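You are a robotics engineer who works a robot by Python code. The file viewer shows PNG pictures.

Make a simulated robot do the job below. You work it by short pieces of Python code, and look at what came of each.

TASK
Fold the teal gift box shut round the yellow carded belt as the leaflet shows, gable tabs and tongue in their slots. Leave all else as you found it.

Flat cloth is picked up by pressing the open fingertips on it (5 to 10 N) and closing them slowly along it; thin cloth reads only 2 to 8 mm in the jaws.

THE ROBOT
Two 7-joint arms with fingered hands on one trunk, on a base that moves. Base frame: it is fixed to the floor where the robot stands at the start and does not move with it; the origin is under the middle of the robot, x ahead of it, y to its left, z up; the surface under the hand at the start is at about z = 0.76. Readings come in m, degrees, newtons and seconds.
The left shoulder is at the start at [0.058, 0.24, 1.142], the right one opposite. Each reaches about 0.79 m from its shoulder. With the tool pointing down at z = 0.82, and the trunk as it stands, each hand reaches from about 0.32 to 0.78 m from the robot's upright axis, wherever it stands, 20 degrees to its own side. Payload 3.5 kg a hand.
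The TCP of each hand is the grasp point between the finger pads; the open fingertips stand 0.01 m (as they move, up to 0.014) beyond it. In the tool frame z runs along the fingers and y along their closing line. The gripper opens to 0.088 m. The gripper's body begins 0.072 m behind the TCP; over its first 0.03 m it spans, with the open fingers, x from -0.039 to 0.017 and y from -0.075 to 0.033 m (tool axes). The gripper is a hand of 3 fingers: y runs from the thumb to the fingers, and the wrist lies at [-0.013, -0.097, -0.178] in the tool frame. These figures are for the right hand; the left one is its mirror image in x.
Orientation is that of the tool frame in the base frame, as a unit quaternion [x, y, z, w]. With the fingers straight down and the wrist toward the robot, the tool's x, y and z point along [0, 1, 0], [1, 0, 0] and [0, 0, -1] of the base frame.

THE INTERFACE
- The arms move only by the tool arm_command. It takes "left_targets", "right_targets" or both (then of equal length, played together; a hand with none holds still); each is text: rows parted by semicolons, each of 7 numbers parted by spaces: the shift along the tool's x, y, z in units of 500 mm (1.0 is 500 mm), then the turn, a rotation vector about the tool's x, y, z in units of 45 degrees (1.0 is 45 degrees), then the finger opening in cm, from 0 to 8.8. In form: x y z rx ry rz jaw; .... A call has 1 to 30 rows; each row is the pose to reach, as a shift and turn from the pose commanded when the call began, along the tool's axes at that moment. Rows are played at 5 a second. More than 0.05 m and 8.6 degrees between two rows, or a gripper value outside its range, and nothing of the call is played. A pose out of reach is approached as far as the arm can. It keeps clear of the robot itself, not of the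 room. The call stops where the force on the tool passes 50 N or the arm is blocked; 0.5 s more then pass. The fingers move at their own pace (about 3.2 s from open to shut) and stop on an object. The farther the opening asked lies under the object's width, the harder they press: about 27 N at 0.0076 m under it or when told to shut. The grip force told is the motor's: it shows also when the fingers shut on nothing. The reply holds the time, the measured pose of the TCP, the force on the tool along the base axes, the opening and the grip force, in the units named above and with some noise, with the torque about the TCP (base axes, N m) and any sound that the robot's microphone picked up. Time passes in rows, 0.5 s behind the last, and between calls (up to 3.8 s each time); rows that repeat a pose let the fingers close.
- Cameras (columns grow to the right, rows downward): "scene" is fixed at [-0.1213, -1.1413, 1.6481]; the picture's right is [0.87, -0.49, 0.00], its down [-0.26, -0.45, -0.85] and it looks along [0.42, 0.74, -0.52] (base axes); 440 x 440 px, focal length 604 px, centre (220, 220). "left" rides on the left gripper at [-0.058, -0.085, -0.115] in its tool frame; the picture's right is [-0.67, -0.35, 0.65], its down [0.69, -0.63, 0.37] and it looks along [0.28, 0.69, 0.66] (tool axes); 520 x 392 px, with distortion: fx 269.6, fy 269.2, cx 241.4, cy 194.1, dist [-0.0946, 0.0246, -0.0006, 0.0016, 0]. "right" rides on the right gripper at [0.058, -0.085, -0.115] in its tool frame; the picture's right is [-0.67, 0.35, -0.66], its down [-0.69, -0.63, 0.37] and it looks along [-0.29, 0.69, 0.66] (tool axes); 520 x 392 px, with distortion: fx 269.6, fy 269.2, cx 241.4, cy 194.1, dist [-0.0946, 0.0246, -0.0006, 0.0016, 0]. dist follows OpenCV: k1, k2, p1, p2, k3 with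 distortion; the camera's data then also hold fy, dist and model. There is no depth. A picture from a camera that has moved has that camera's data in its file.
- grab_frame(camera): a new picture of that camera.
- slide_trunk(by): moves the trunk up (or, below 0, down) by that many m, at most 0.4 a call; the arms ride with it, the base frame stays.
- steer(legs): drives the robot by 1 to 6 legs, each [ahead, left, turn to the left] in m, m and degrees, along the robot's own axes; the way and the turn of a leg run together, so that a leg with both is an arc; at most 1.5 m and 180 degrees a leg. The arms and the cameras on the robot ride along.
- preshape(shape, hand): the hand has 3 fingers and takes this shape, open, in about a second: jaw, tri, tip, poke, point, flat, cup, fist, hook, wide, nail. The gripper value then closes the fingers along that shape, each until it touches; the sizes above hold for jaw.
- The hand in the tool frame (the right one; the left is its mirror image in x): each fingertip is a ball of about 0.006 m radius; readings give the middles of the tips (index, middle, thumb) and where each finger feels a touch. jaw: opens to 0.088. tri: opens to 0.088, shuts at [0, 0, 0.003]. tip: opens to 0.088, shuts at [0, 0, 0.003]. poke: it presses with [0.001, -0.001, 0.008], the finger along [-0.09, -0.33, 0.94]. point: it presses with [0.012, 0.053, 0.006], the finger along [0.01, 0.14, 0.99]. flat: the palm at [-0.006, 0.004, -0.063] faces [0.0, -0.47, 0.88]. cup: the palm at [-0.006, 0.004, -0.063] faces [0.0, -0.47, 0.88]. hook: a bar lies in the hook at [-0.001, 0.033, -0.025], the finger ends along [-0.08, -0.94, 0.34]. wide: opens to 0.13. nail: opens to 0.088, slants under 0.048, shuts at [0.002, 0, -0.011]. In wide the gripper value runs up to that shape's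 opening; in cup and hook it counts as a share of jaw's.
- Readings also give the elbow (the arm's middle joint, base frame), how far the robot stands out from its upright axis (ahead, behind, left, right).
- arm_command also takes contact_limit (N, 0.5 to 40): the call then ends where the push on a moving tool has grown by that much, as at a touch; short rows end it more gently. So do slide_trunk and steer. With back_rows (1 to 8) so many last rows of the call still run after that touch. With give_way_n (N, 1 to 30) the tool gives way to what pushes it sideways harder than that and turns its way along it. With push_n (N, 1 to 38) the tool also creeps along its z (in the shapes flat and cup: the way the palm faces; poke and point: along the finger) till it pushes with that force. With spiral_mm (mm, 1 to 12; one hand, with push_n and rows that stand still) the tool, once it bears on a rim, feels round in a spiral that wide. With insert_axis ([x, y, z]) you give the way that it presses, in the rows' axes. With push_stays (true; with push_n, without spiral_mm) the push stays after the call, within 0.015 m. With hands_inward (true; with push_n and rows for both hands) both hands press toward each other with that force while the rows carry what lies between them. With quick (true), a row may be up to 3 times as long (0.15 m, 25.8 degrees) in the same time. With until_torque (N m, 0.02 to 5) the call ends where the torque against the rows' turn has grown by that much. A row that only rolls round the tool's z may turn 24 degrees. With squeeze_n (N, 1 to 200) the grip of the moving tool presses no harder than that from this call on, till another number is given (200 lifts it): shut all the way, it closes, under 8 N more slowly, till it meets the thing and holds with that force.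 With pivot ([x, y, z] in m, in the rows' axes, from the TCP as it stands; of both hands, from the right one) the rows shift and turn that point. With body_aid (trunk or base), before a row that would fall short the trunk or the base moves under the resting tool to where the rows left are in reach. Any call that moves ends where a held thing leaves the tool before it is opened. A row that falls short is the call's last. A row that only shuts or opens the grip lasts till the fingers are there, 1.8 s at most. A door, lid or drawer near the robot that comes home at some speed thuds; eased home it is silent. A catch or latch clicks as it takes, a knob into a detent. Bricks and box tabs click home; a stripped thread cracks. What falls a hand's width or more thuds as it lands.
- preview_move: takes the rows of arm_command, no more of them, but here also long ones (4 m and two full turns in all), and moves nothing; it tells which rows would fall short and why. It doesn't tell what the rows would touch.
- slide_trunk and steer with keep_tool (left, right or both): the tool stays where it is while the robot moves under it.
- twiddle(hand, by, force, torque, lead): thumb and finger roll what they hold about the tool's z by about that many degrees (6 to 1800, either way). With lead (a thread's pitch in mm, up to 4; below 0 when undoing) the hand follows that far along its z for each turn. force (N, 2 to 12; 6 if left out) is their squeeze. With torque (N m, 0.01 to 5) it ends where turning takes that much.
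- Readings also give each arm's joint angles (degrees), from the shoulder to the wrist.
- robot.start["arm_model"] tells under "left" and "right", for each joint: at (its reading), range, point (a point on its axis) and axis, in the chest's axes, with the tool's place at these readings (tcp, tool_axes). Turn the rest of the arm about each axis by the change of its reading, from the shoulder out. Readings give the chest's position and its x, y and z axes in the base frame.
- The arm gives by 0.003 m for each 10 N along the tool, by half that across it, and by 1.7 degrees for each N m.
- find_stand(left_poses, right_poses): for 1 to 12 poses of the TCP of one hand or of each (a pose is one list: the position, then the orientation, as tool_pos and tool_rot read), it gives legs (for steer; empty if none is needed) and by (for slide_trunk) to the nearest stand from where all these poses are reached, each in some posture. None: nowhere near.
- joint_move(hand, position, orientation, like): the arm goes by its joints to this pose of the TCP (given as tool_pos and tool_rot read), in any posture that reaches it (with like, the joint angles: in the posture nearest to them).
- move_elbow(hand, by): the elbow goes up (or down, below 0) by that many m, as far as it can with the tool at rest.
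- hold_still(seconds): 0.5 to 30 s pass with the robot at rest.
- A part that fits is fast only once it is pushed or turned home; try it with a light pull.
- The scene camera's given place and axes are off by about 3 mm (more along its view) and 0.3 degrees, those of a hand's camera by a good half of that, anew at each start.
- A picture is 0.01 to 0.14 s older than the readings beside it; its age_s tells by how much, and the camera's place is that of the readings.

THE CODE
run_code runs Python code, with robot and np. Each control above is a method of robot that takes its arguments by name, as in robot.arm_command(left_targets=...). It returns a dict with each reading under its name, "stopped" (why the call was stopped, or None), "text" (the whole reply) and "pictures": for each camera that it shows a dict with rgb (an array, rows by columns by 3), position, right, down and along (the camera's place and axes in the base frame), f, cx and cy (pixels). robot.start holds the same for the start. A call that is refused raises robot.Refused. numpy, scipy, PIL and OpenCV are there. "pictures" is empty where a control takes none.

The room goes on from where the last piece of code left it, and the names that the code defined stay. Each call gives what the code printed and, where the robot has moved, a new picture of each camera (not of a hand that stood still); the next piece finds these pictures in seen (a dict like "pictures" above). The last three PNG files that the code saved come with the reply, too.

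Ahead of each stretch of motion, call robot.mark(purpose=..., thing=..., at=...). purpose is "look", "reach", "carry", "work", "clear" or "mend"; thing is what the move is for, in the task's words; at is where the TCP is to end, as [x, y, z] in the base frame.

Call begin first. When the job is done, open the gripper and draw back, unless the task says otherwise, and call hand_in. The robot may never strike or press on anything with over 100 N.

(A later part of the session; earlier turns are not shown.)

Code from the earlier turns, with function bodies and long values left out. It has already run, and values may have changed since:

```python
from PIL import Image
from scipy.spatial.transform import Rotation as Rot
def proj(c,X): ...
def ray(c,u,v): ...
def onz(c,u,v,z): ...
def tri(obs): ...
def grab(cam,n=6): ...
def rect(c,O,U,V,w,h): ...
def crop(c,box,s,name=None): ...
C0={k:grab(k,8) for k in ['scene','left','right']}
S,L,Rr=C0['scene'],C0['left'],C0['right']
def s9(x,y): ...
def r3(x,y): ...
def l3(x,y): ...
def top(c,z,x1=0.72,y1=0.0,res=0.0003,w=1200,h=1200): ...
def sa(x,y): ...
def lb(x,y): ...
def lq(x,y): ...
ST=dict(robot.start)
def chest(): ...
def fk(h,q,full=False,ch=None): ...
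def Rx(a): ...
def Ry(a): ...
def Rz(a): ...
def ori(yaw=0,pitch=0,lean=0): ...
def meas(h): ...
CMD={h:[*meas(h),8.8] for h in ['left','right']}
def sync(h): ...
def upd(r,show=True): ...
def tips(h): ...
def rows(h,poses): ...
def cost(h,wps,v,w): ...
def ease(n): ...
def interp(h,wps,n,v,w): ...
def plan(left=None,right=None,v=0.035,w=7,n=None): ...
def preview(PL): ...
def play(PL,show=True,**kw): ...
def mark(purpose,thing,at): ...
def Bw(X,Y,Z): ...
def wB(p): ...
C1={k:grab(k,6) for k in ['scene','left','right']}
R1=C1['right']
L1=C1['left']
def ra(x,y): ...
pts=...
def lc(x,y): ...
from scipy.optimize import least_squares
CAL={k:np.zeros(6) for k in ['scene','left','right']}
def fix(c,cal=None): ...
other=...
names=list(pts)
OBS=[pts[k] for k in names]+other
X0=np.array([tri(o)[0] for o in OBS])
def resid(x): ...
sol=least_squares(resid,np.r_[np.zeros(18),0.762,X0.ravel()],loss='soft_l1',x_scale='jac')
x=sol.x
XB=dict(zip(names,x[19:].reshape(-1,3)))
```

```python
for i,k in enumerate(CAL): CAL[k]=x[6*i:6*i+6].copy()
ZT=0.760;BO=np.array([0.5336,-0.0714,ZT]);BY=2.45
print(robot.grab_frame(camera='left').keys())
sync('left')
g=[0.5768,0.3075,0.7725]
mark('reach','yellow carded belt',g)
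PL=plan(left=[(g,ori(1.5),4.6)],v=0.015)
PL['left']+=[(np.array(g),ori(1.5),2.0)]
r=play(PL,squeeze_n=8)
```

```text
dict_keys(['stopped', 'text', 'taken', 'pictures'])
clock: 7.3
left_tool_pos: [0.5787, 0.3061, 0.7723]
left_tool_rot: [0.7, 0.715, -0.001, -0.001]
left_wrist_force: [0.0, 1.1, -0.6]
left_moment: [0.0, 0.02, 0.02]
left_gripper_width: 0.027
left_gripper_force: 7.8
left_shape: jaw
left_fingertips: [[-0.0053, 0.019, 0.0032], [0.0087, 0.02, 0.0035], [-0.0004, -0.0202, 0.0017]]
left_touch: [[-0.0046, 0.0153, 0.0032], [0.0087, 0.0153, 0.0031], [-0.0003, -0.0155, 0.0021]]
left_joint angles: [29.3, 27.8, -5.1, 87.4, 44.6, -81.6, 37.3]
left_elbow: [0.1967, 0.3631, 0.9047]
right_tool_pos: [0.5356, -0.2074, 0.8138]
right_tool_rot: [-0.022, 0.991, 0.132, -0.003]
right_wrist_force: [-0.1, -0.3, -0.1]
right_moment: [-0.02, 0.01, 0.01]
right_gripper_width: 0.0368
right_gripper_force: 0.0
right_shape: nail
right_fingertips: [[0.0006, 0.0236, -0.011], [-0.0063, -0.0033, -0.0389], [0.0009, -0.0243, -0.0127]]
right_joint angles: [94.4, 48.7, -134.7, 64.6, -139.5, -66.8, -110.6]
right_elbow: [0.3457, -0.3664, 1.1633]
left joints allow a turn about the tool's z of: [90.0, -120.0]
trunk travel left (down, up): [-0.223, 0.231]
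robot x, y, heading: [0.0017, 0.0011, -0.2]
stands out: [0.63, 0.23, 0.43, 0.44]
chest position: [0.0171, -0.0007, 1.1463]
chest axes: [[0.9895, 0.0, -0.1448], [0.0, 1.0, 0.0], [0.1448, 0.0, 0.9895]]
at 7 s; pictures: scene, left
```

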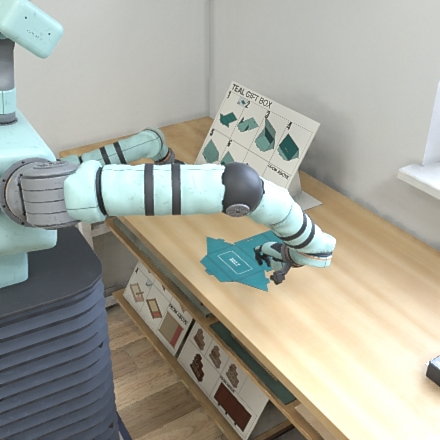

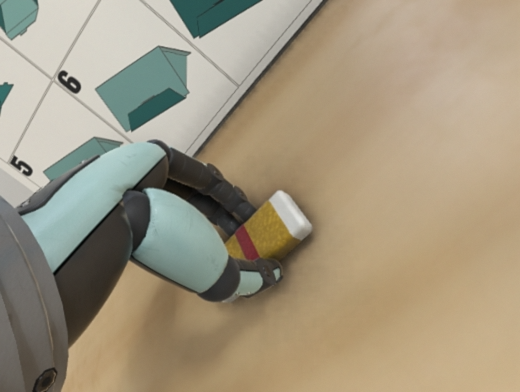

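```python
sync('left');p=CMD['left'][0]
g=Bw(0,-1.5,13.3)
mark('carry','yellow carded belt',g)
PL=plan(left=[(p+[0,-0.008,0.03],ori(1.5),2.0),([0.556,0.12,0.825],ori(2),2.0),(Bw(0,12,45),ori(BY),2.0),(Bw(0,-1.5,22),ori(BY),2.0)],v=0.035)
r=play(PL)
```

```text
clock: 11.0
left_tool_pos: [0.5347, -0.0723, 0.7817]
left_tool_rot: [0.693, 0.721, 0.001, -0.001]
left_wrist_force: [-0.2, 0.6, 0.2]
left_moment: [0.01, 0.01, 0.01]
left_gripper_width: 0.0269
left_gripper_force: 8.3
left_shape: jaw
left_fingertips: [[-0.0053, 0.019, 0.0032], [0.0089, 0.0188, 0.0031], [-0.0004, -0.0202, 0.0017]]
left_touch: [[-0.0045, 0.0143, 0.0025], [0.0094, 0.0142, 0.0026], [-0.0002, -0.0157, 0.0016]]
left_joint angles: [55.8, 2.1, -50.3, 72.9, 34.8, -98.9, 95.8]
left_elbow: [0.2882, 0.1839, 0.9441]
right_tool_pos: [0.5356, -0.2073, 0.8128]
right_tool_rot: [-0.022, 0.991, 0.132, -0.003]
right_wrist_force: [0.5, -0.5, 0.6]
right_moment: [0.0, 0.01, 0.0]
right_gripper_width: 0.0368
right_gripper_force: 0.0
right_shape: nail
right_fingertips: [[0.0006, 0.0236, -0.011], [-0.0063, -0.0033, -0.0389], [0.0009, -0.0243, -0.0127]]
right_joint angles: [94.7, 48.9, -134.7, 65.0, -139.6, -66.6, -110.7]
right_elbow: [0.3451, -0.3696, 1.1651]
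left joints allow a turn about the tool's z of: [110.0, -30.0]
trunk travel left (down, up): [-0.223, 0.231]
robot x, y, heading: [0.0017, 0.0011, -0.2]
stands out: [0.604, 0.23, 0.305, 0.441]
chest position: [0.0166, -0.0015, 1.146]
chest axes: [[0.9893, 0.0001, -0.1458], [0.0, 1.0, 0.0012], [0.1458, -0.0012, 0.9893]]
at 11 s; pictures: scene, left
```

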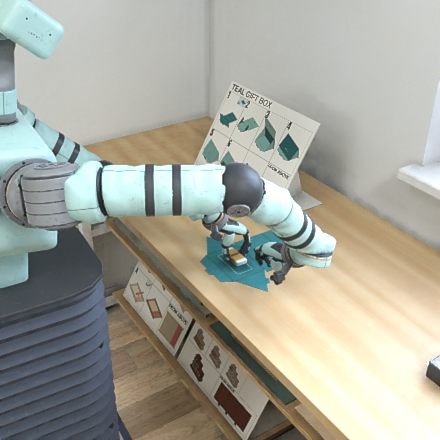

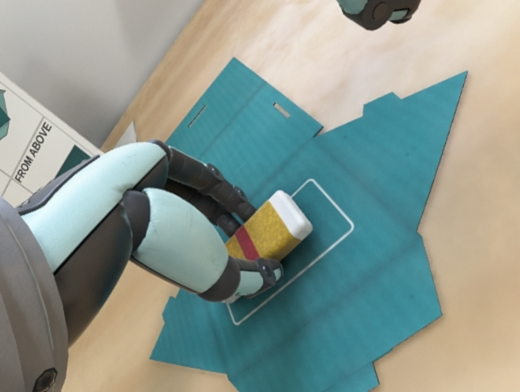

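```python
def grab(cam,n=5):
    ims=[]
    for i in range(n):
        c=robot.grab_frame(camera=cam)['pictures'][cam]; ims.append(c['rgb'].astype(np.float32))
    c=dict(c); c['rgb']=np.mean(ims,0).round().astype(np.uint8); c['name']=cam; return c
C2={k:grab(k) for k in ['scene','left','right']}
def topB(c,Z=1,X1=150,Y1=150,res=0.2,w=1500,h=1200):
    return rect(fix(c),Bw(X1,Y1,Z),Bw(0,-res,0)-BO,Bw(-res,0,0)-BO,w,h)
Image.fromarray(topB(C2['left'])).save('a.png')
im=crop(C2['left'],(320,0,440,60),11);Image.fromarray((255*(np.asarray(im)/255)**0.55).astype(np.uint8)).save('b.png')
crop(C2['right'],(0,0,520,392),3,'c.png')
```

```text
at 11 s; pictures: a.png, b.png, c.png
```

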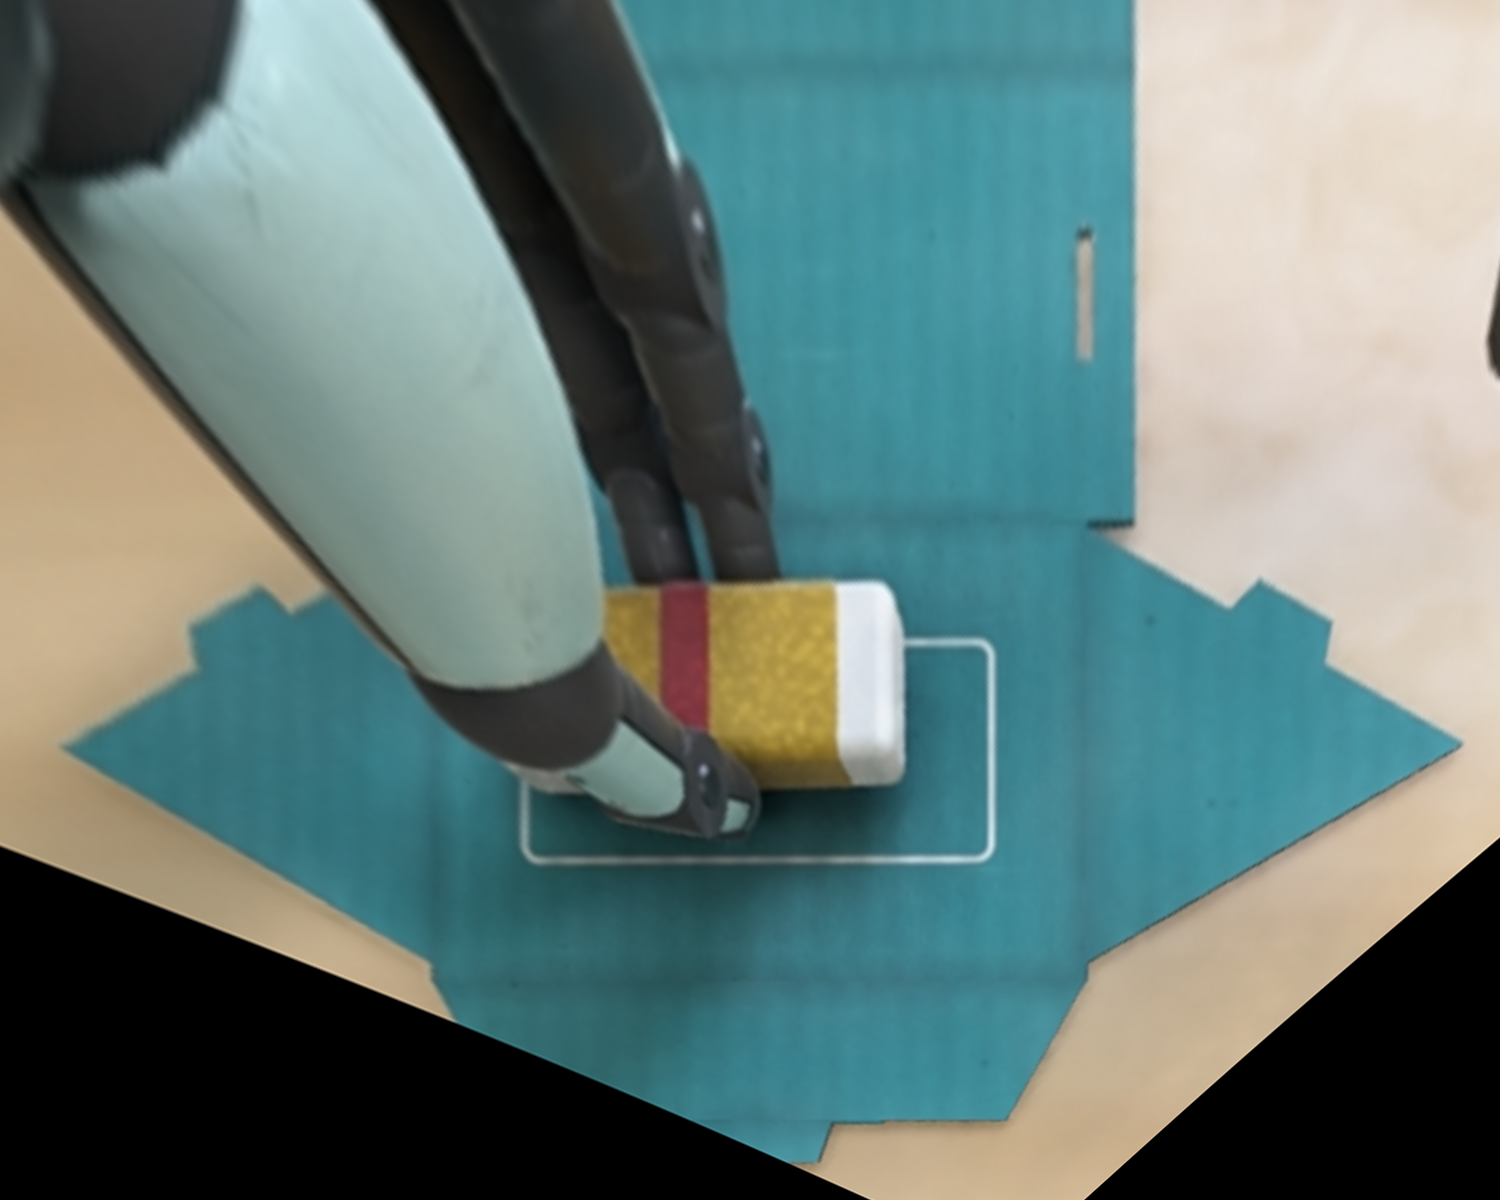

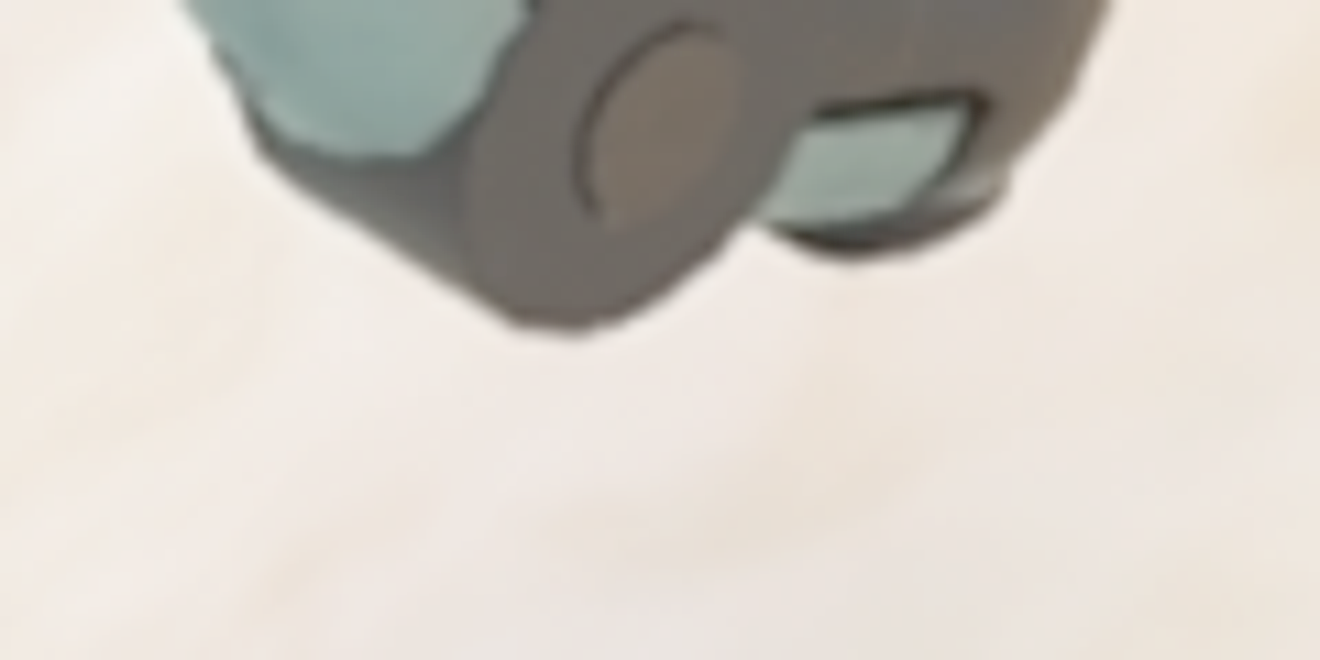

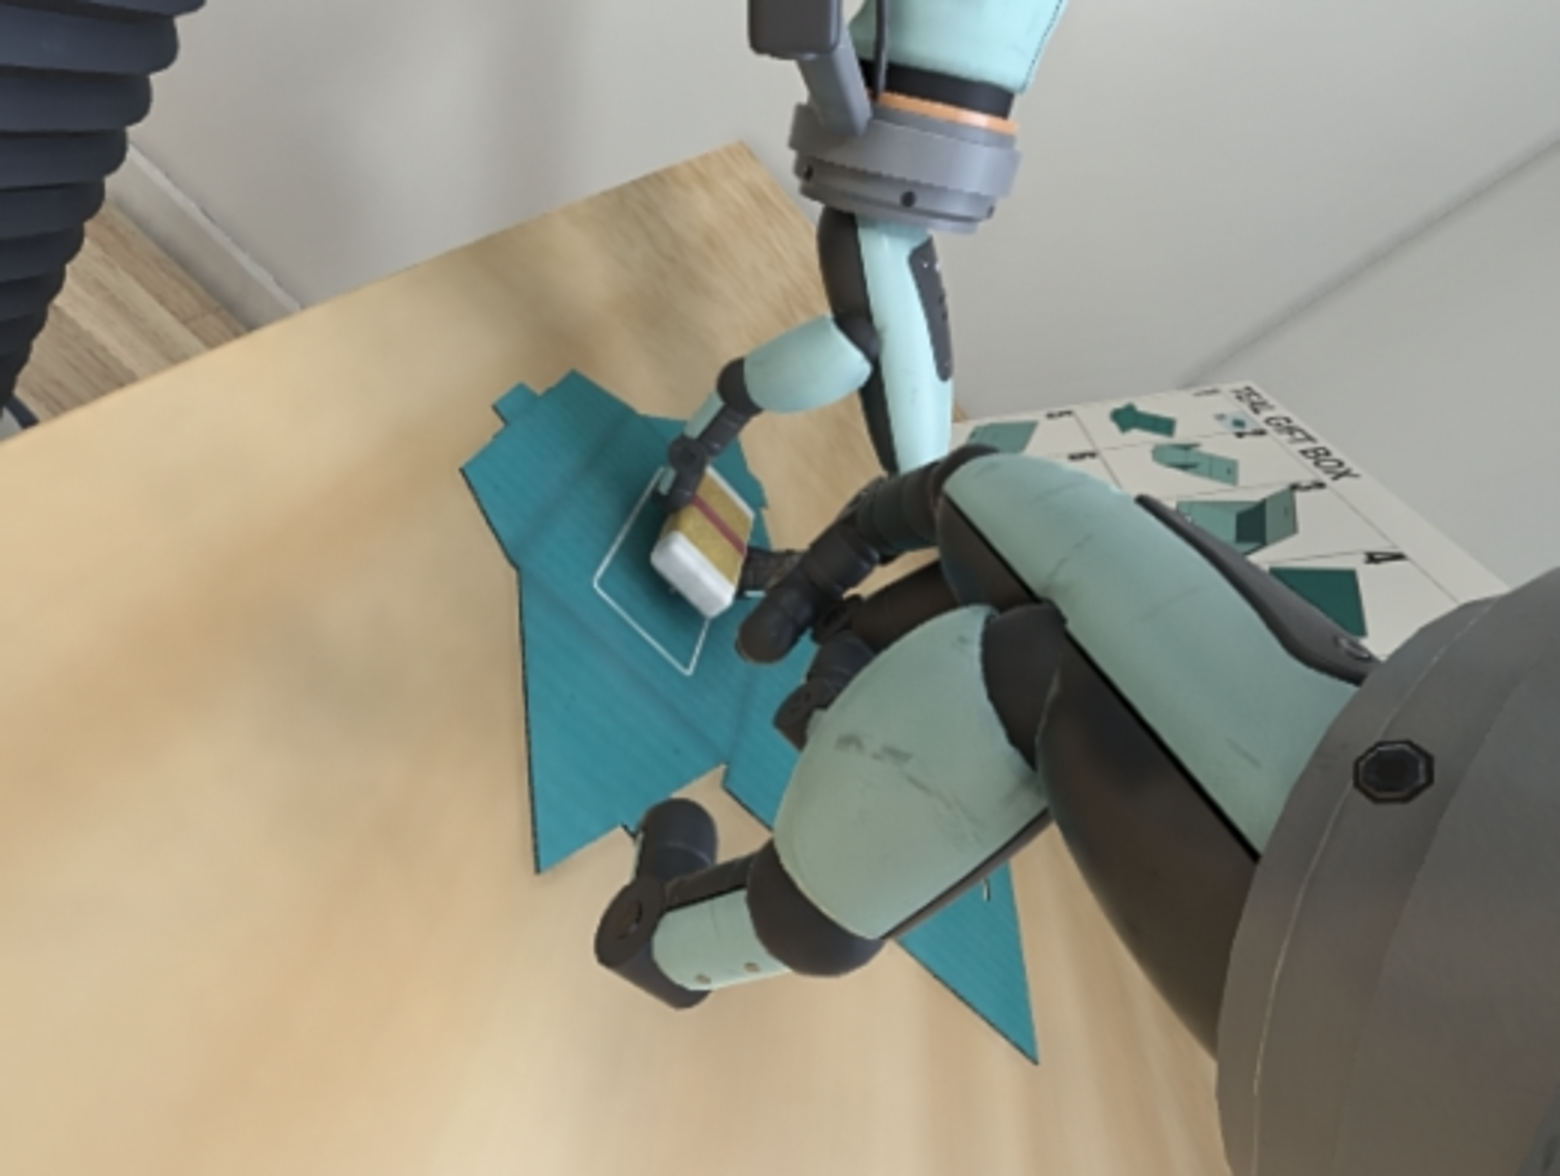

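```python
def ontool(c,h,u,v,xt):
    c=fix(c);p,Q=meas(h);o=Q.T@(c['position']-p);d=Q.T@ray(c,u,v);return o+d*(xt-o[0])/d[0]
print('IP joint',ontool(C2['right'],'right',209.3,305.9,0.007),ontool(C2['right'],'right',209.3,305.9,0.0085))
X,e=tri([(fix(C2['right']),209.3,305.9),(fix(C2['left']),320+655/11-.5,125/11-.5)]);p,Q=meas('right');print(Q.T@(X-p),e)
r=play(plan(left=[(Bw(-0.8,-2.5,12.5),ori(BY),2.0)],v=0.005),show=False,contact_limit=2.5)
print(r['stopped'],ST['left_tool_pos'],ST['left_wrist_force'])
```

```text
IP joint [ 0.007      -0.04383646 -0.018741  ] [ 0.0085     -0.04502851 -0.0214689 ]
[-0.03462372 -0.01262686  0.02622485] [array([25.9, -1.5]), array([29.3, 13.7])]
None [0.5331, -0.0701, 0.7718] [-0.7, 0.0, 1.9]
at 12 s; pictures: scene, left
```

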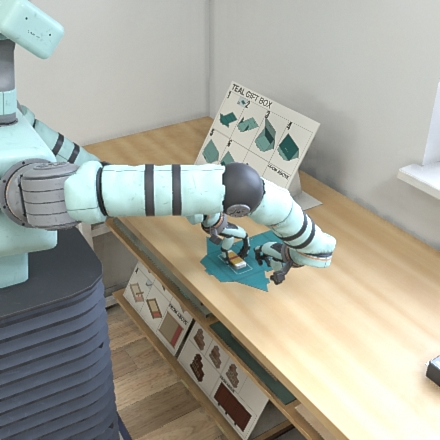

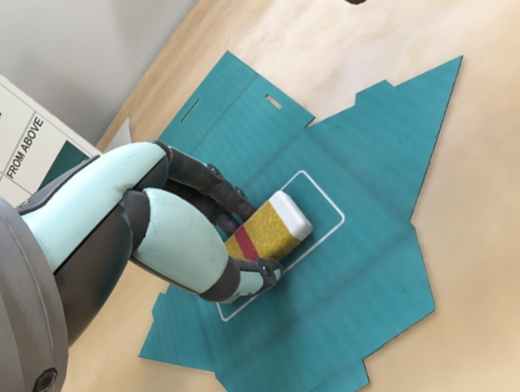

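```python
def st(h):
    p,Q=meas(h)
    print(h,'TCP',wB(p).round(1),'cmd',wB(CMD[h][0]).round(1),'F',ST[h+'_wrist_force'],'M',ST[h+'_moment'],'w',ST[h+'_gripper_width'],ST[h+'_gripper_force'])
    print('   tips',wB(tips(h)).round(1).tolist(),'touch',ST.get(h+'_touch'),'q',ST[h+'_joint angles'],'elb',ST[h+'_elbow'])
KNOWN=set(robot.start)|{'left_touch','right_touch'}
def rep(r,hs=('left','right')):
    print('t',r.get('clock'),'stopped:',r['stopped'],{k:v for k,v in r.items() if k not in KNOWN and 'allow' not in k})
    for h in hs: st(h)
p,Q,_=CMD['left']
g=Bw(0,35,14)
mark('reach','teal gift box floor',g)
CMD['left'][2]=5.6
PL=plan(left=[(Bw(0,12,16),ori(BY-8),6.4),(g,ori(BY-35),6.4)],v=0.01,w=7)
PL['left']=[(p,Q,5.6)]+PL['left']
pv=preview(PL)
if 'every row' in pv['text']:
    rep(play(PL,False))
```

```text
every row is in reach
left fingertips at the last pose, as now bent (base frame): [[0.546, -0.049, 0.77], [0.553, -0.037, 0.771], [0.515, -0.024, 0.771]]
t 15.2 stopped: None {}
left TCP [ 0.8 39.4 13.2] cmd [-0. 35. 14.] F [-0.3, 0.9, -0.1] M [-0.03, -0.01, 0.02] w 0.0642 0.0
   tips [[28.4, 12.8, 10.2], [36.3, 25.3, 9.1], [-30.1, 61.7, 10.6]] touch None q [55.9, 19.9, -56.6, 83.1, 48.8, -72.0, 55.7] elb [0.3056, 0.2764, 0.9643]
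right TCP [  -3.7 -135.6   52.8] cmd [  -2.9 -134.    52. ] F [0.4, -0.4, -0.8] M [0.01, 0.03, 0.03] w 0.0368 0.1
   tips [[-4.3, -115.7, 69.6], [2.6, -148.9, 89.5], [-4.6, -162.3, 58.7]] touch None q [94.6, 48.9, -134.7, 64.9, -139.6, -66.6, -110.7] elb [0.3451, -0.3696, 1.1651]
at 15 s; pictures: scene, left
```

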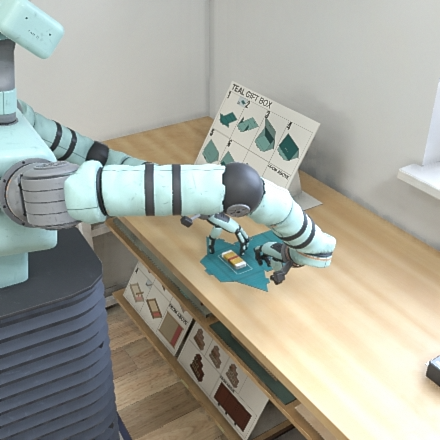

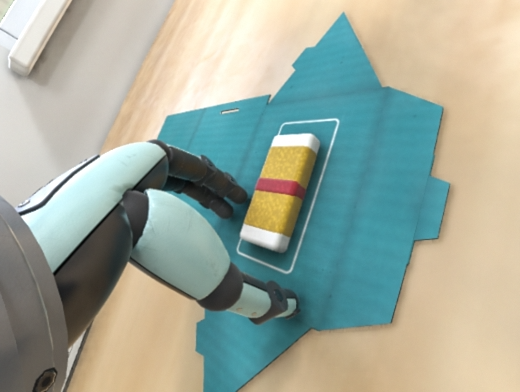

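```python
p,Q,j=CMD['left']
mark('work','teal gift box floor, held down',Bw(0,35,10))
p2=p+(Bw(-0.5,-3,-1)-BO)
r=play({'left':[(p2,Q,j)]*5},False,push_n=10,push_stays=True);print(r['text'][:300]);rep(r,['left'])
def tipoff(h,i=2): return np.array(ST[h+'_fingertips'][i])
def at(h,B,Q,j,i=2): return (Bw(*B)-Q@tipoff(h,i),Q,j)
C3={'left':grab('left')}
Image.fromarray(topB(C3['left'])).save('a.png')
Image.fromarray(topB(C2['right'])).save('b.png')
```

```text
clock: 16.7
left_tool_pos: [0.5321, -0.0365, 0.7709]
left_tool_rot: [0.875, 0.485, 0.004, 0.002]
left_wrist_force: [0.8, 2.4, 8.4]
left_mean force: [1.06, 2.64, 9.89]
left_still pressing with: 10
left_moment: [-0.05, -0.24, 0.11]
left_gripper_width: 0.0641
left_gripper_force: 0.2
left_shape: jaw
lef
t 16.7 stopped: None {'left_mean force': [1.06, 2.64, 9.89], 'left_still pressing with': 10, 'right_mean force': [0.3, 0.0, -0.06]}
left TCP [-0.  34.9 10.9] cmd [-0.  34.9 10.9] F [0.8, 2.4, 8.4] M [-0.05, -0.24, 0.11] w 0.0641 0.2
   tips [[27.8, 8.5, 8.1], [35.2, 22.0, 8.3], [-32.3, 57.3, 8.0]] touch [None, [0.0068, 0.0374, 0.0097], [-0.0042, -0.043, 0.0095]] q [55.7, 19.3, -56.7, 82.4, 47.8, -71.4, 56.0] elb [0.3024, 0.2739, 0.9607]
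at 17 s; pictures: scene, a.png, b.png
```

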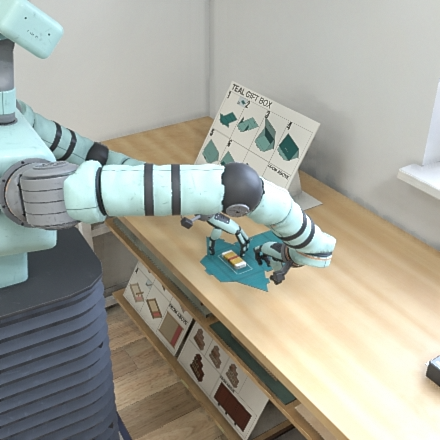

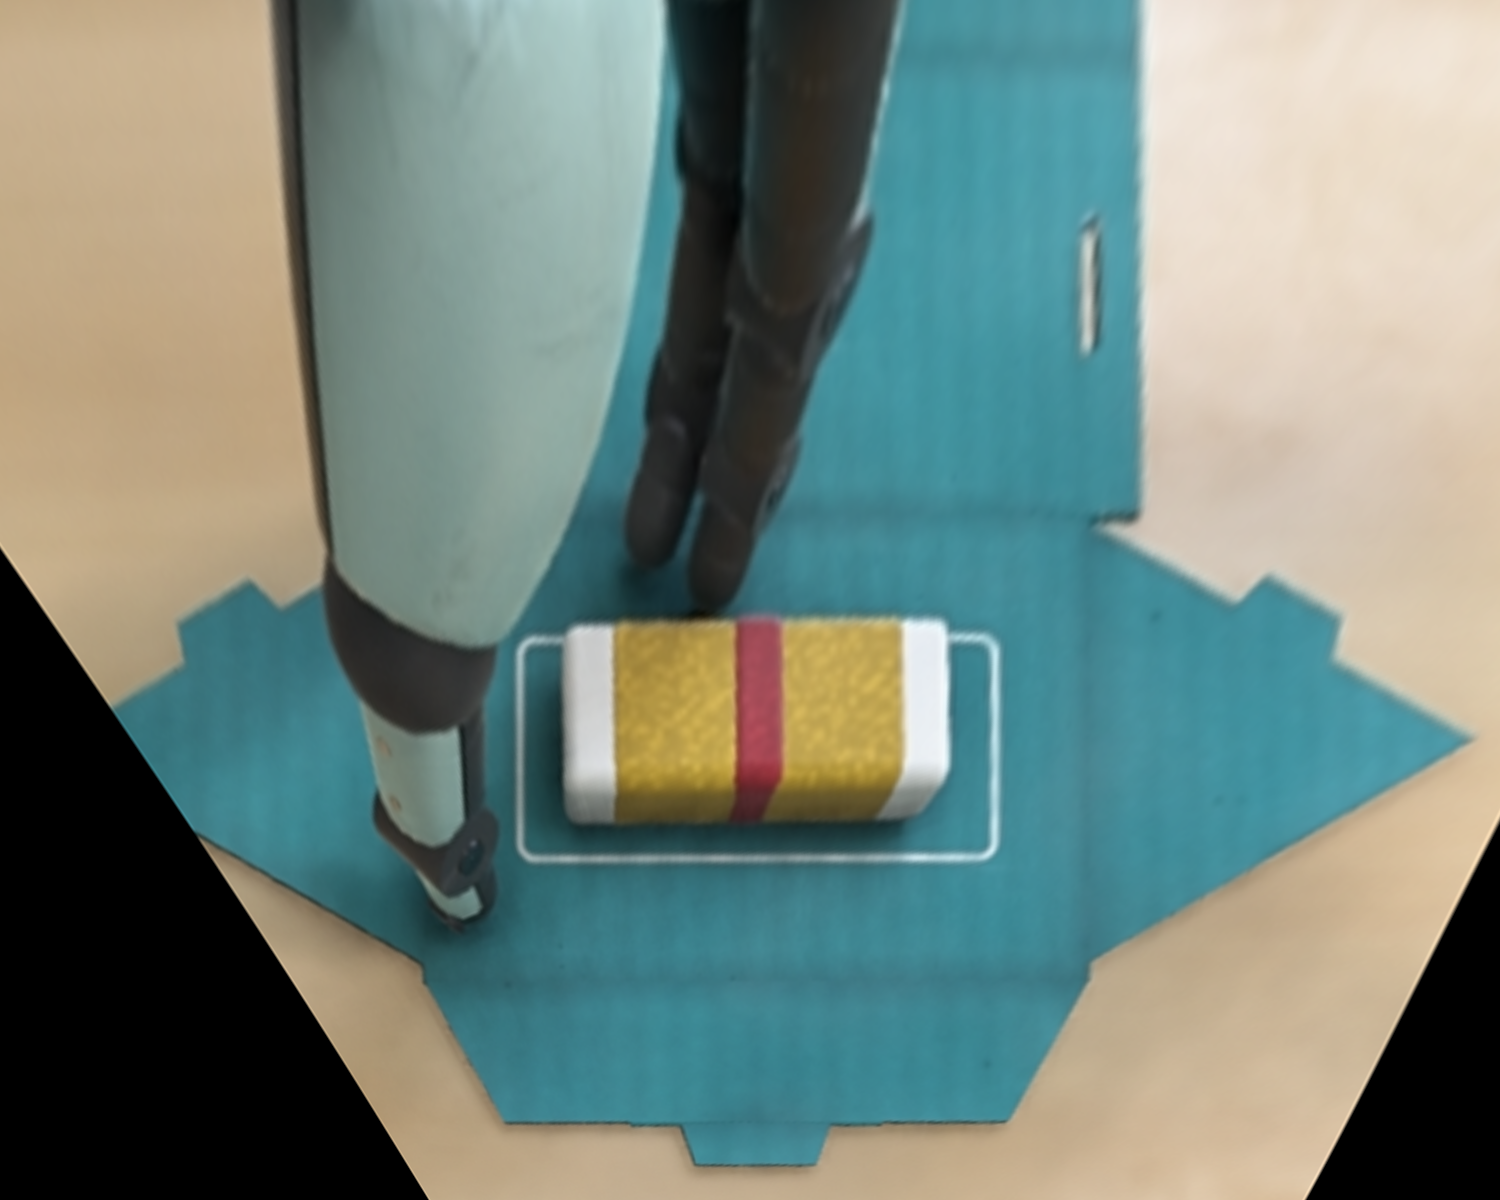

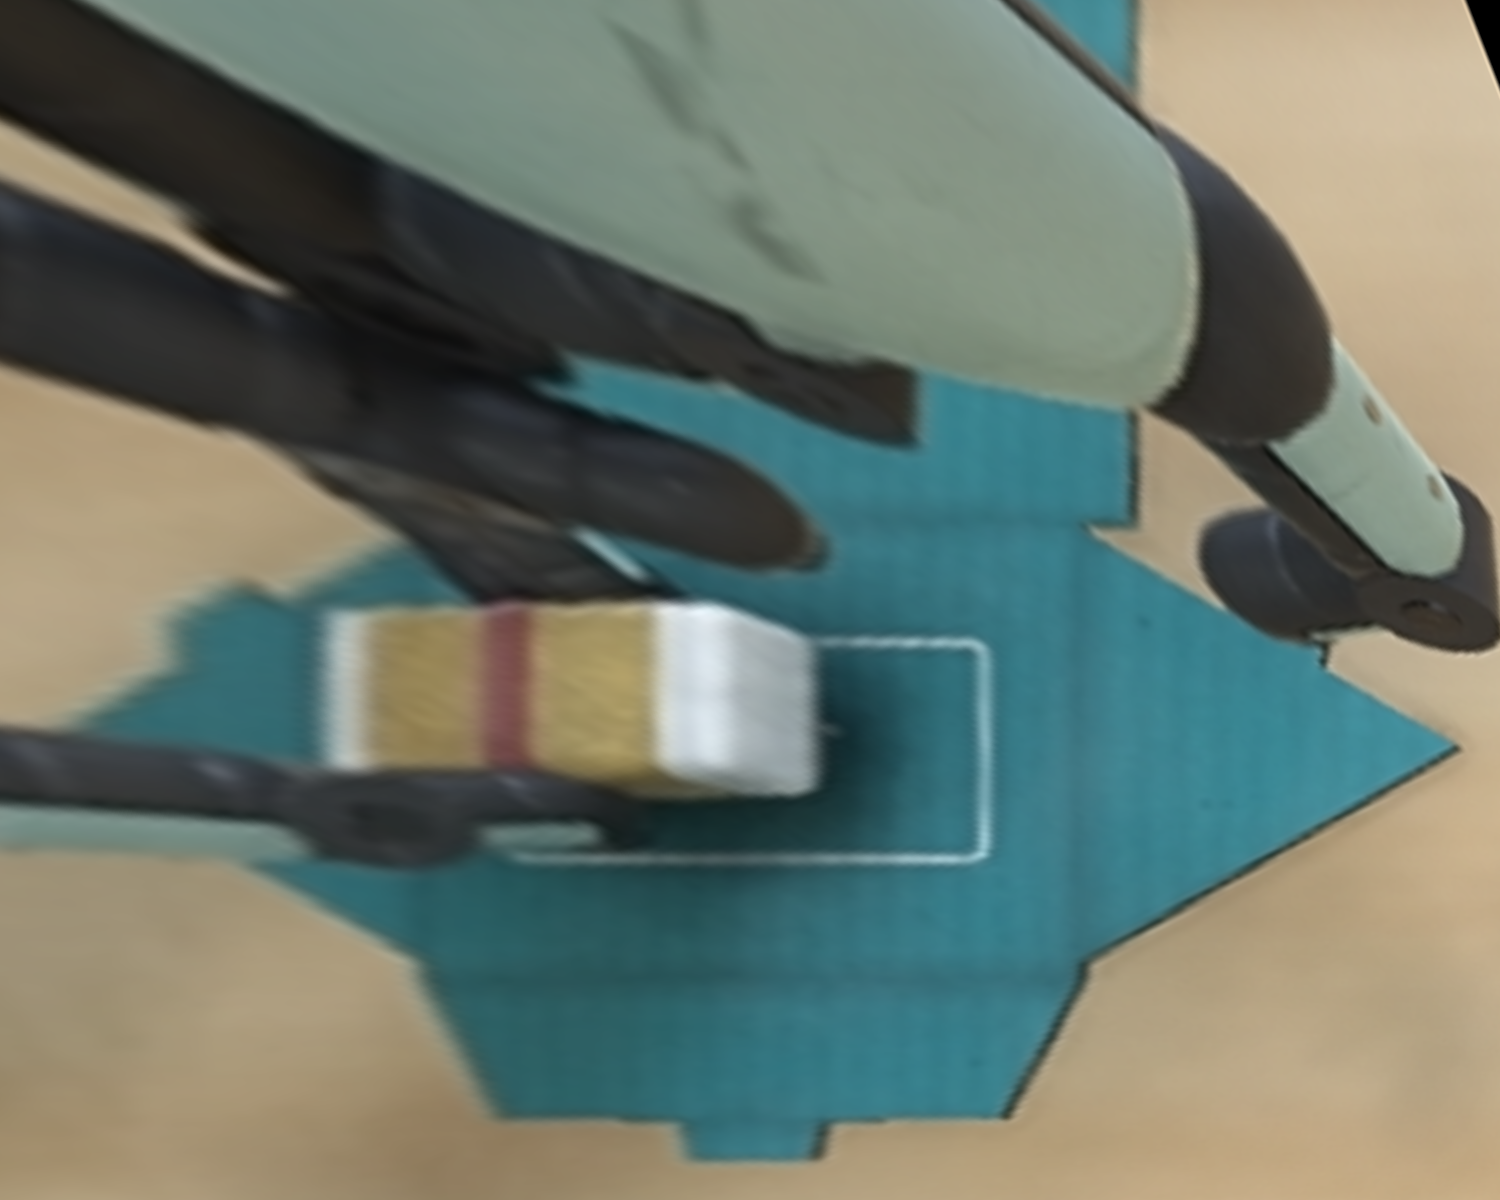

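```python
BO=Bw(0,-1,0)
Q=ori(BY+30,5)
w=at('right',(-15.5,-135.1,11),Q,3.6)
mark('reach','right gable',w[0])
w0=at('right',(-15,-137,24),ori(BY+35,6),3.6)
PL=plan(right=[w0,w],v=0.012,w=8)
pv=preview(PL)
if 'every row' in pv['text']:
    rep(play(PL,False))
    c=grab('right');crop(c,(150,170,330,350),6,'a.png')
    c=grab('left');crop(c,(270,0,430,110),8,'b.png')
```

```text
every row is in reach
right fingertips at the last pose, as now bent (base frame): [[0.564, -0.183, 0.775], [0.544, -0.205, 0.8], [0.523, -0.209, 0.772]]
t 20.1 stopped: None {'left_still pressing with': 10}
left TCP [-0.2 34.9 10.5] cmd [-0.  35.9 10.9] F [-1.2, 1.9, 9.5] M [-0.01, -0.04, 0.06] w 0.0652 0.0
   tips [[27.4, 8.3, 7.7], [37.8, 20.2, 8.3], [-30.4, 57.5, 7.5]] touch [None, [0.0071, 0.0386, 0.0105], [-0.002, -0.0428, 0.0089]] q [55.8, 19.2, -56.7, 82.1, 48.0, -71.2, 55.7] elb [0.304, 0.27, 0.9571]
right TCP [   6.8 -123.6    2.9] cmd [   6.9 -123.2    0.5] F [-0.5, -0.9, -0.9] M [-0.03, 0.01, -0.01] w 0.0368 0.0
   tips [[26.0, -111.8, 15.8], [4.3, -132.4, 41.4], [-15.6, -135.5, 13.5]] touch None q [69.9, 60.3, -92.3, 94.2, -148.5, 24.7, -132.6] elb [0.2915, -0.4384, 1.0946]
at 20 s; pictures: scene, right, a.png, b.png
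```

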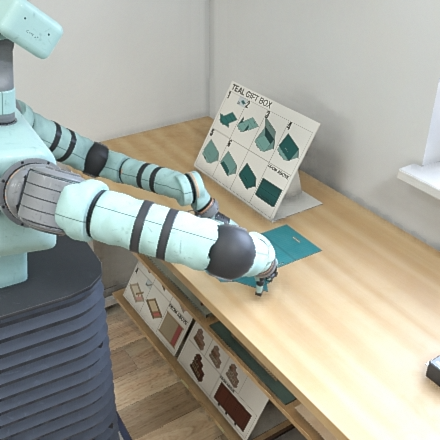

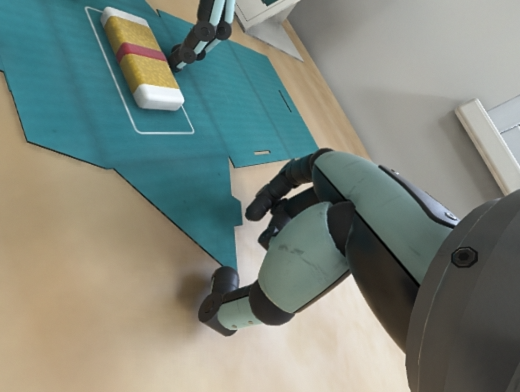

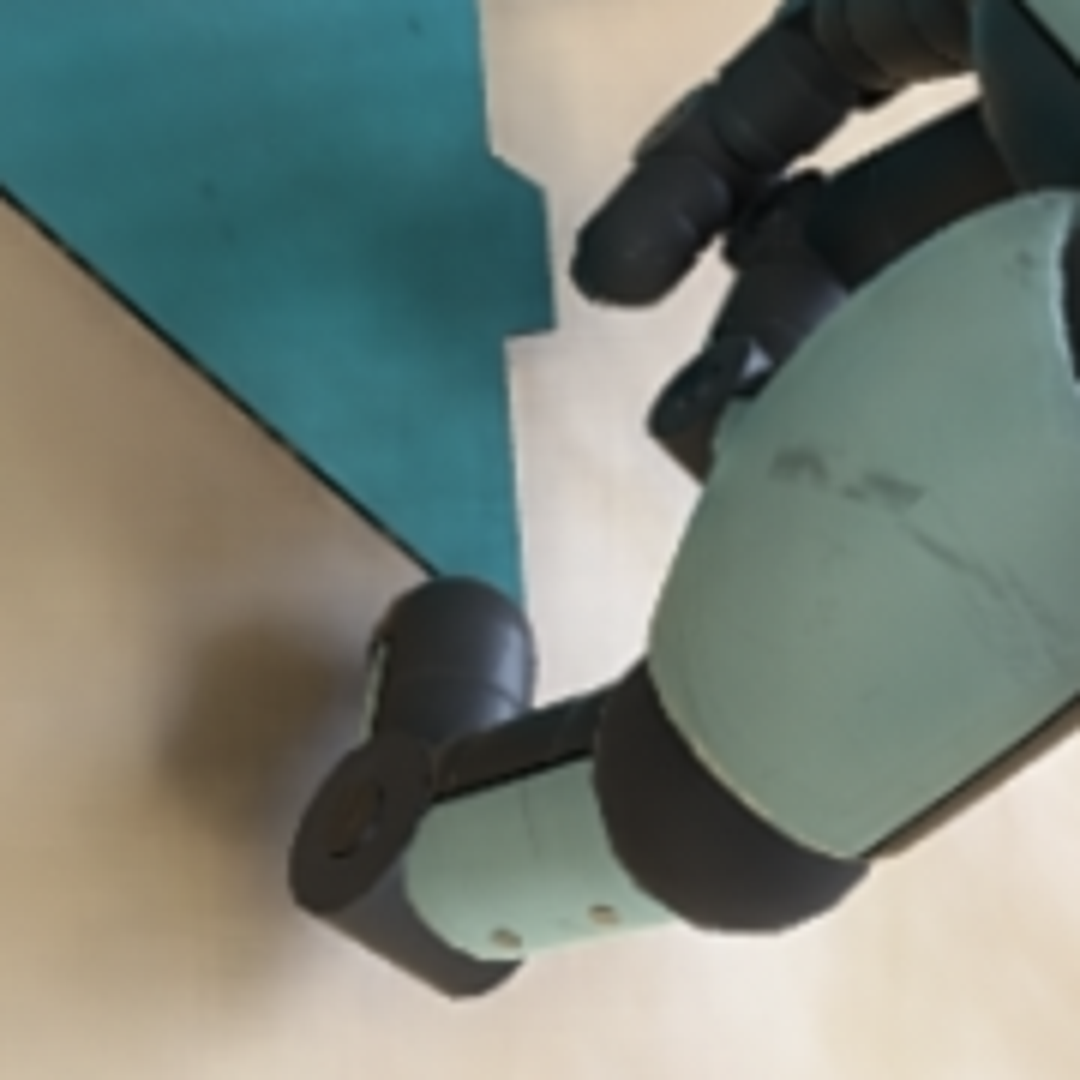

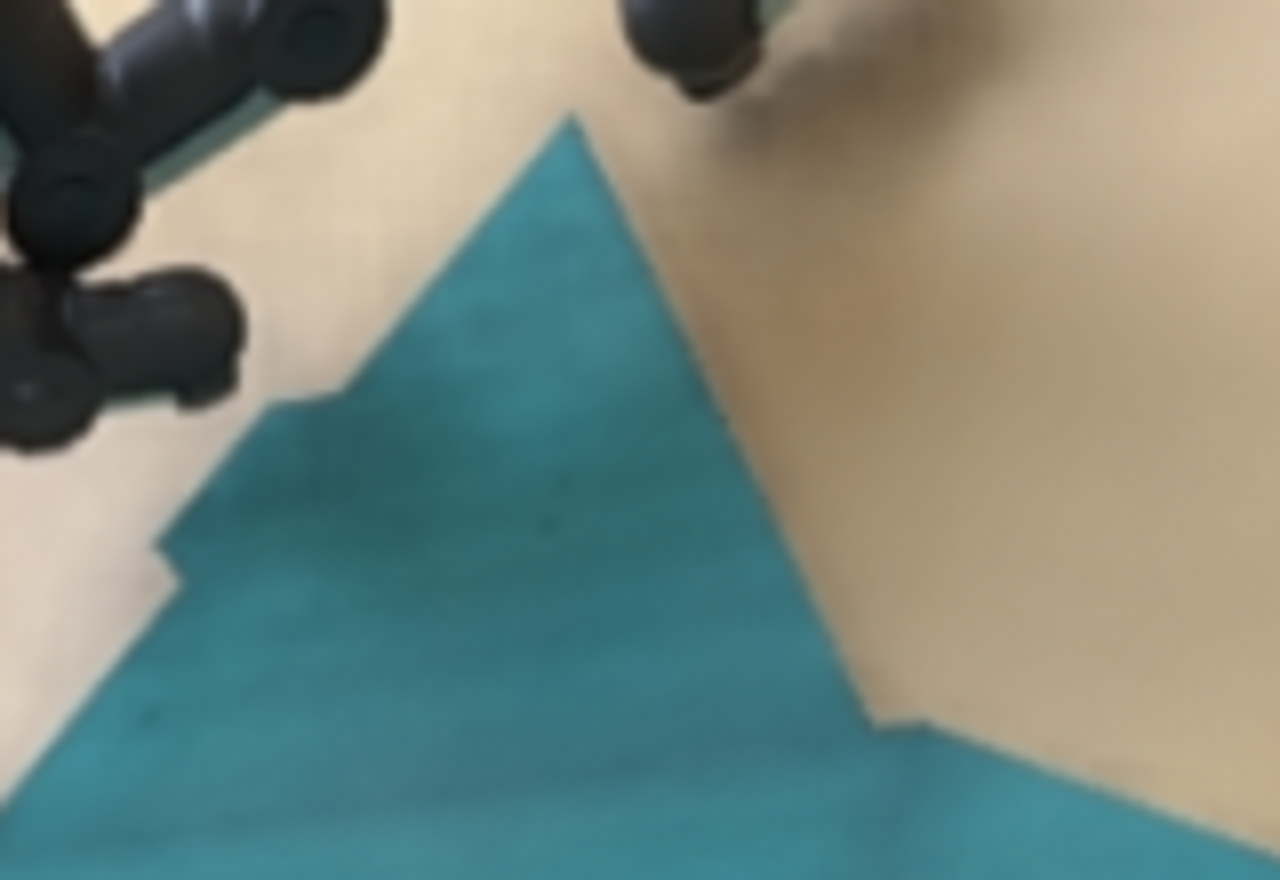

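```python
def dB(X,Y,Z): return Bw(X,Y,Z)-BO
def gam(im,g=0.65): return Image.fromarray((255*(np.asarray(im)/255)**g).astype(np.uint8))
p,Q,j=CMD['right']
d=dB(0.866,0.5,0)
mark('work','right gable',p+d*8+dB(0,0,-4))
r=play({'right':[(p+dB(0,0,-2),Q,j)]*4},False,push_n=3);rep(r,['right'])
p,Q,j=CMD['right']
r=play({'right':[(p+d*s,Q,j) for s in [1.5,3,4.5,6,7,7]]},False,push_n=3);rep(r)
c=grab('right');gam(crop(c,(170,220,290,340),8)).save('a.png')
c=grab('left');gam(crop(c,(300,0,400,70),12)).save('b.png')
```

```text
t 21.4 stopped: None {'left_mean force': [-0.89, 1.28, 9.57], 'left_still pressing with': 10, 'right_mean force': [0.02, -0.26, 1.06]}
right TCP [   5.6 -122.9   -3.7] cmd [   5.6 -122.9   -3.7] F [0.0, 0.1, 2.7] M [-0.08, 0.08, 0.01] w 0.037 0.0
   tips [[24.9, -111.0, 9.2], [3.2, -131.6, 34.8], [-16.7, -134.7, 6.8]] touch [None, None, [-0.0013, -0.0259, -0.0057]] q [69.3, 59.6, -92.2, 93.3, -148.7, 24.4, -132.6] elb [0.2905, -0.4361, 1.0912]
t 23.1 stopped: None {'left_still pressing with': 10}
left TCP [-1.2 35.5 11.2] cmd [-0.  35.9 10.9] F [-1.3, 0.3, 10.1] M [-0.08, 0.04, 0.01] w 0.0614 0.5
   tips [[25.6, 11.2, 7.3], [34.1, 21.4, 8.0], [-30.2, 56.1, 7.4]] touch [[-0.0079, 0.0391, 0.0104], [0.0071, 0.0372, 0.0103], [-0.0027, -0.0405, 0.0091]] q [55.9, 19.2, -56.7, 82.0, 48.3, -71.1, 55.5] elb [0.3038, 0.271, 0.9562]
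right TCP [  12.6 -119.4   -1.9] cmd [  12.6 -119.4   -1.9] F [0.0, 0.6, 0.5] M [-0.01, 0.02, 0.01] w 0.037 0.2
   tips [[31.8, -107.6, 11.1], [10.1, -128.3, 36.6], [-10.4, -131.4, 6.9]] touch [None, None, [0.0011, -0.0251, -0.0046]] q [70.3, 58.6, -92.8, 92.1, -147.4, 24.2, -133.0] elb [0.2972, -0.4311, 1.0932]
at 23 s; pictures: scene, right, left, a.png, b.png
```

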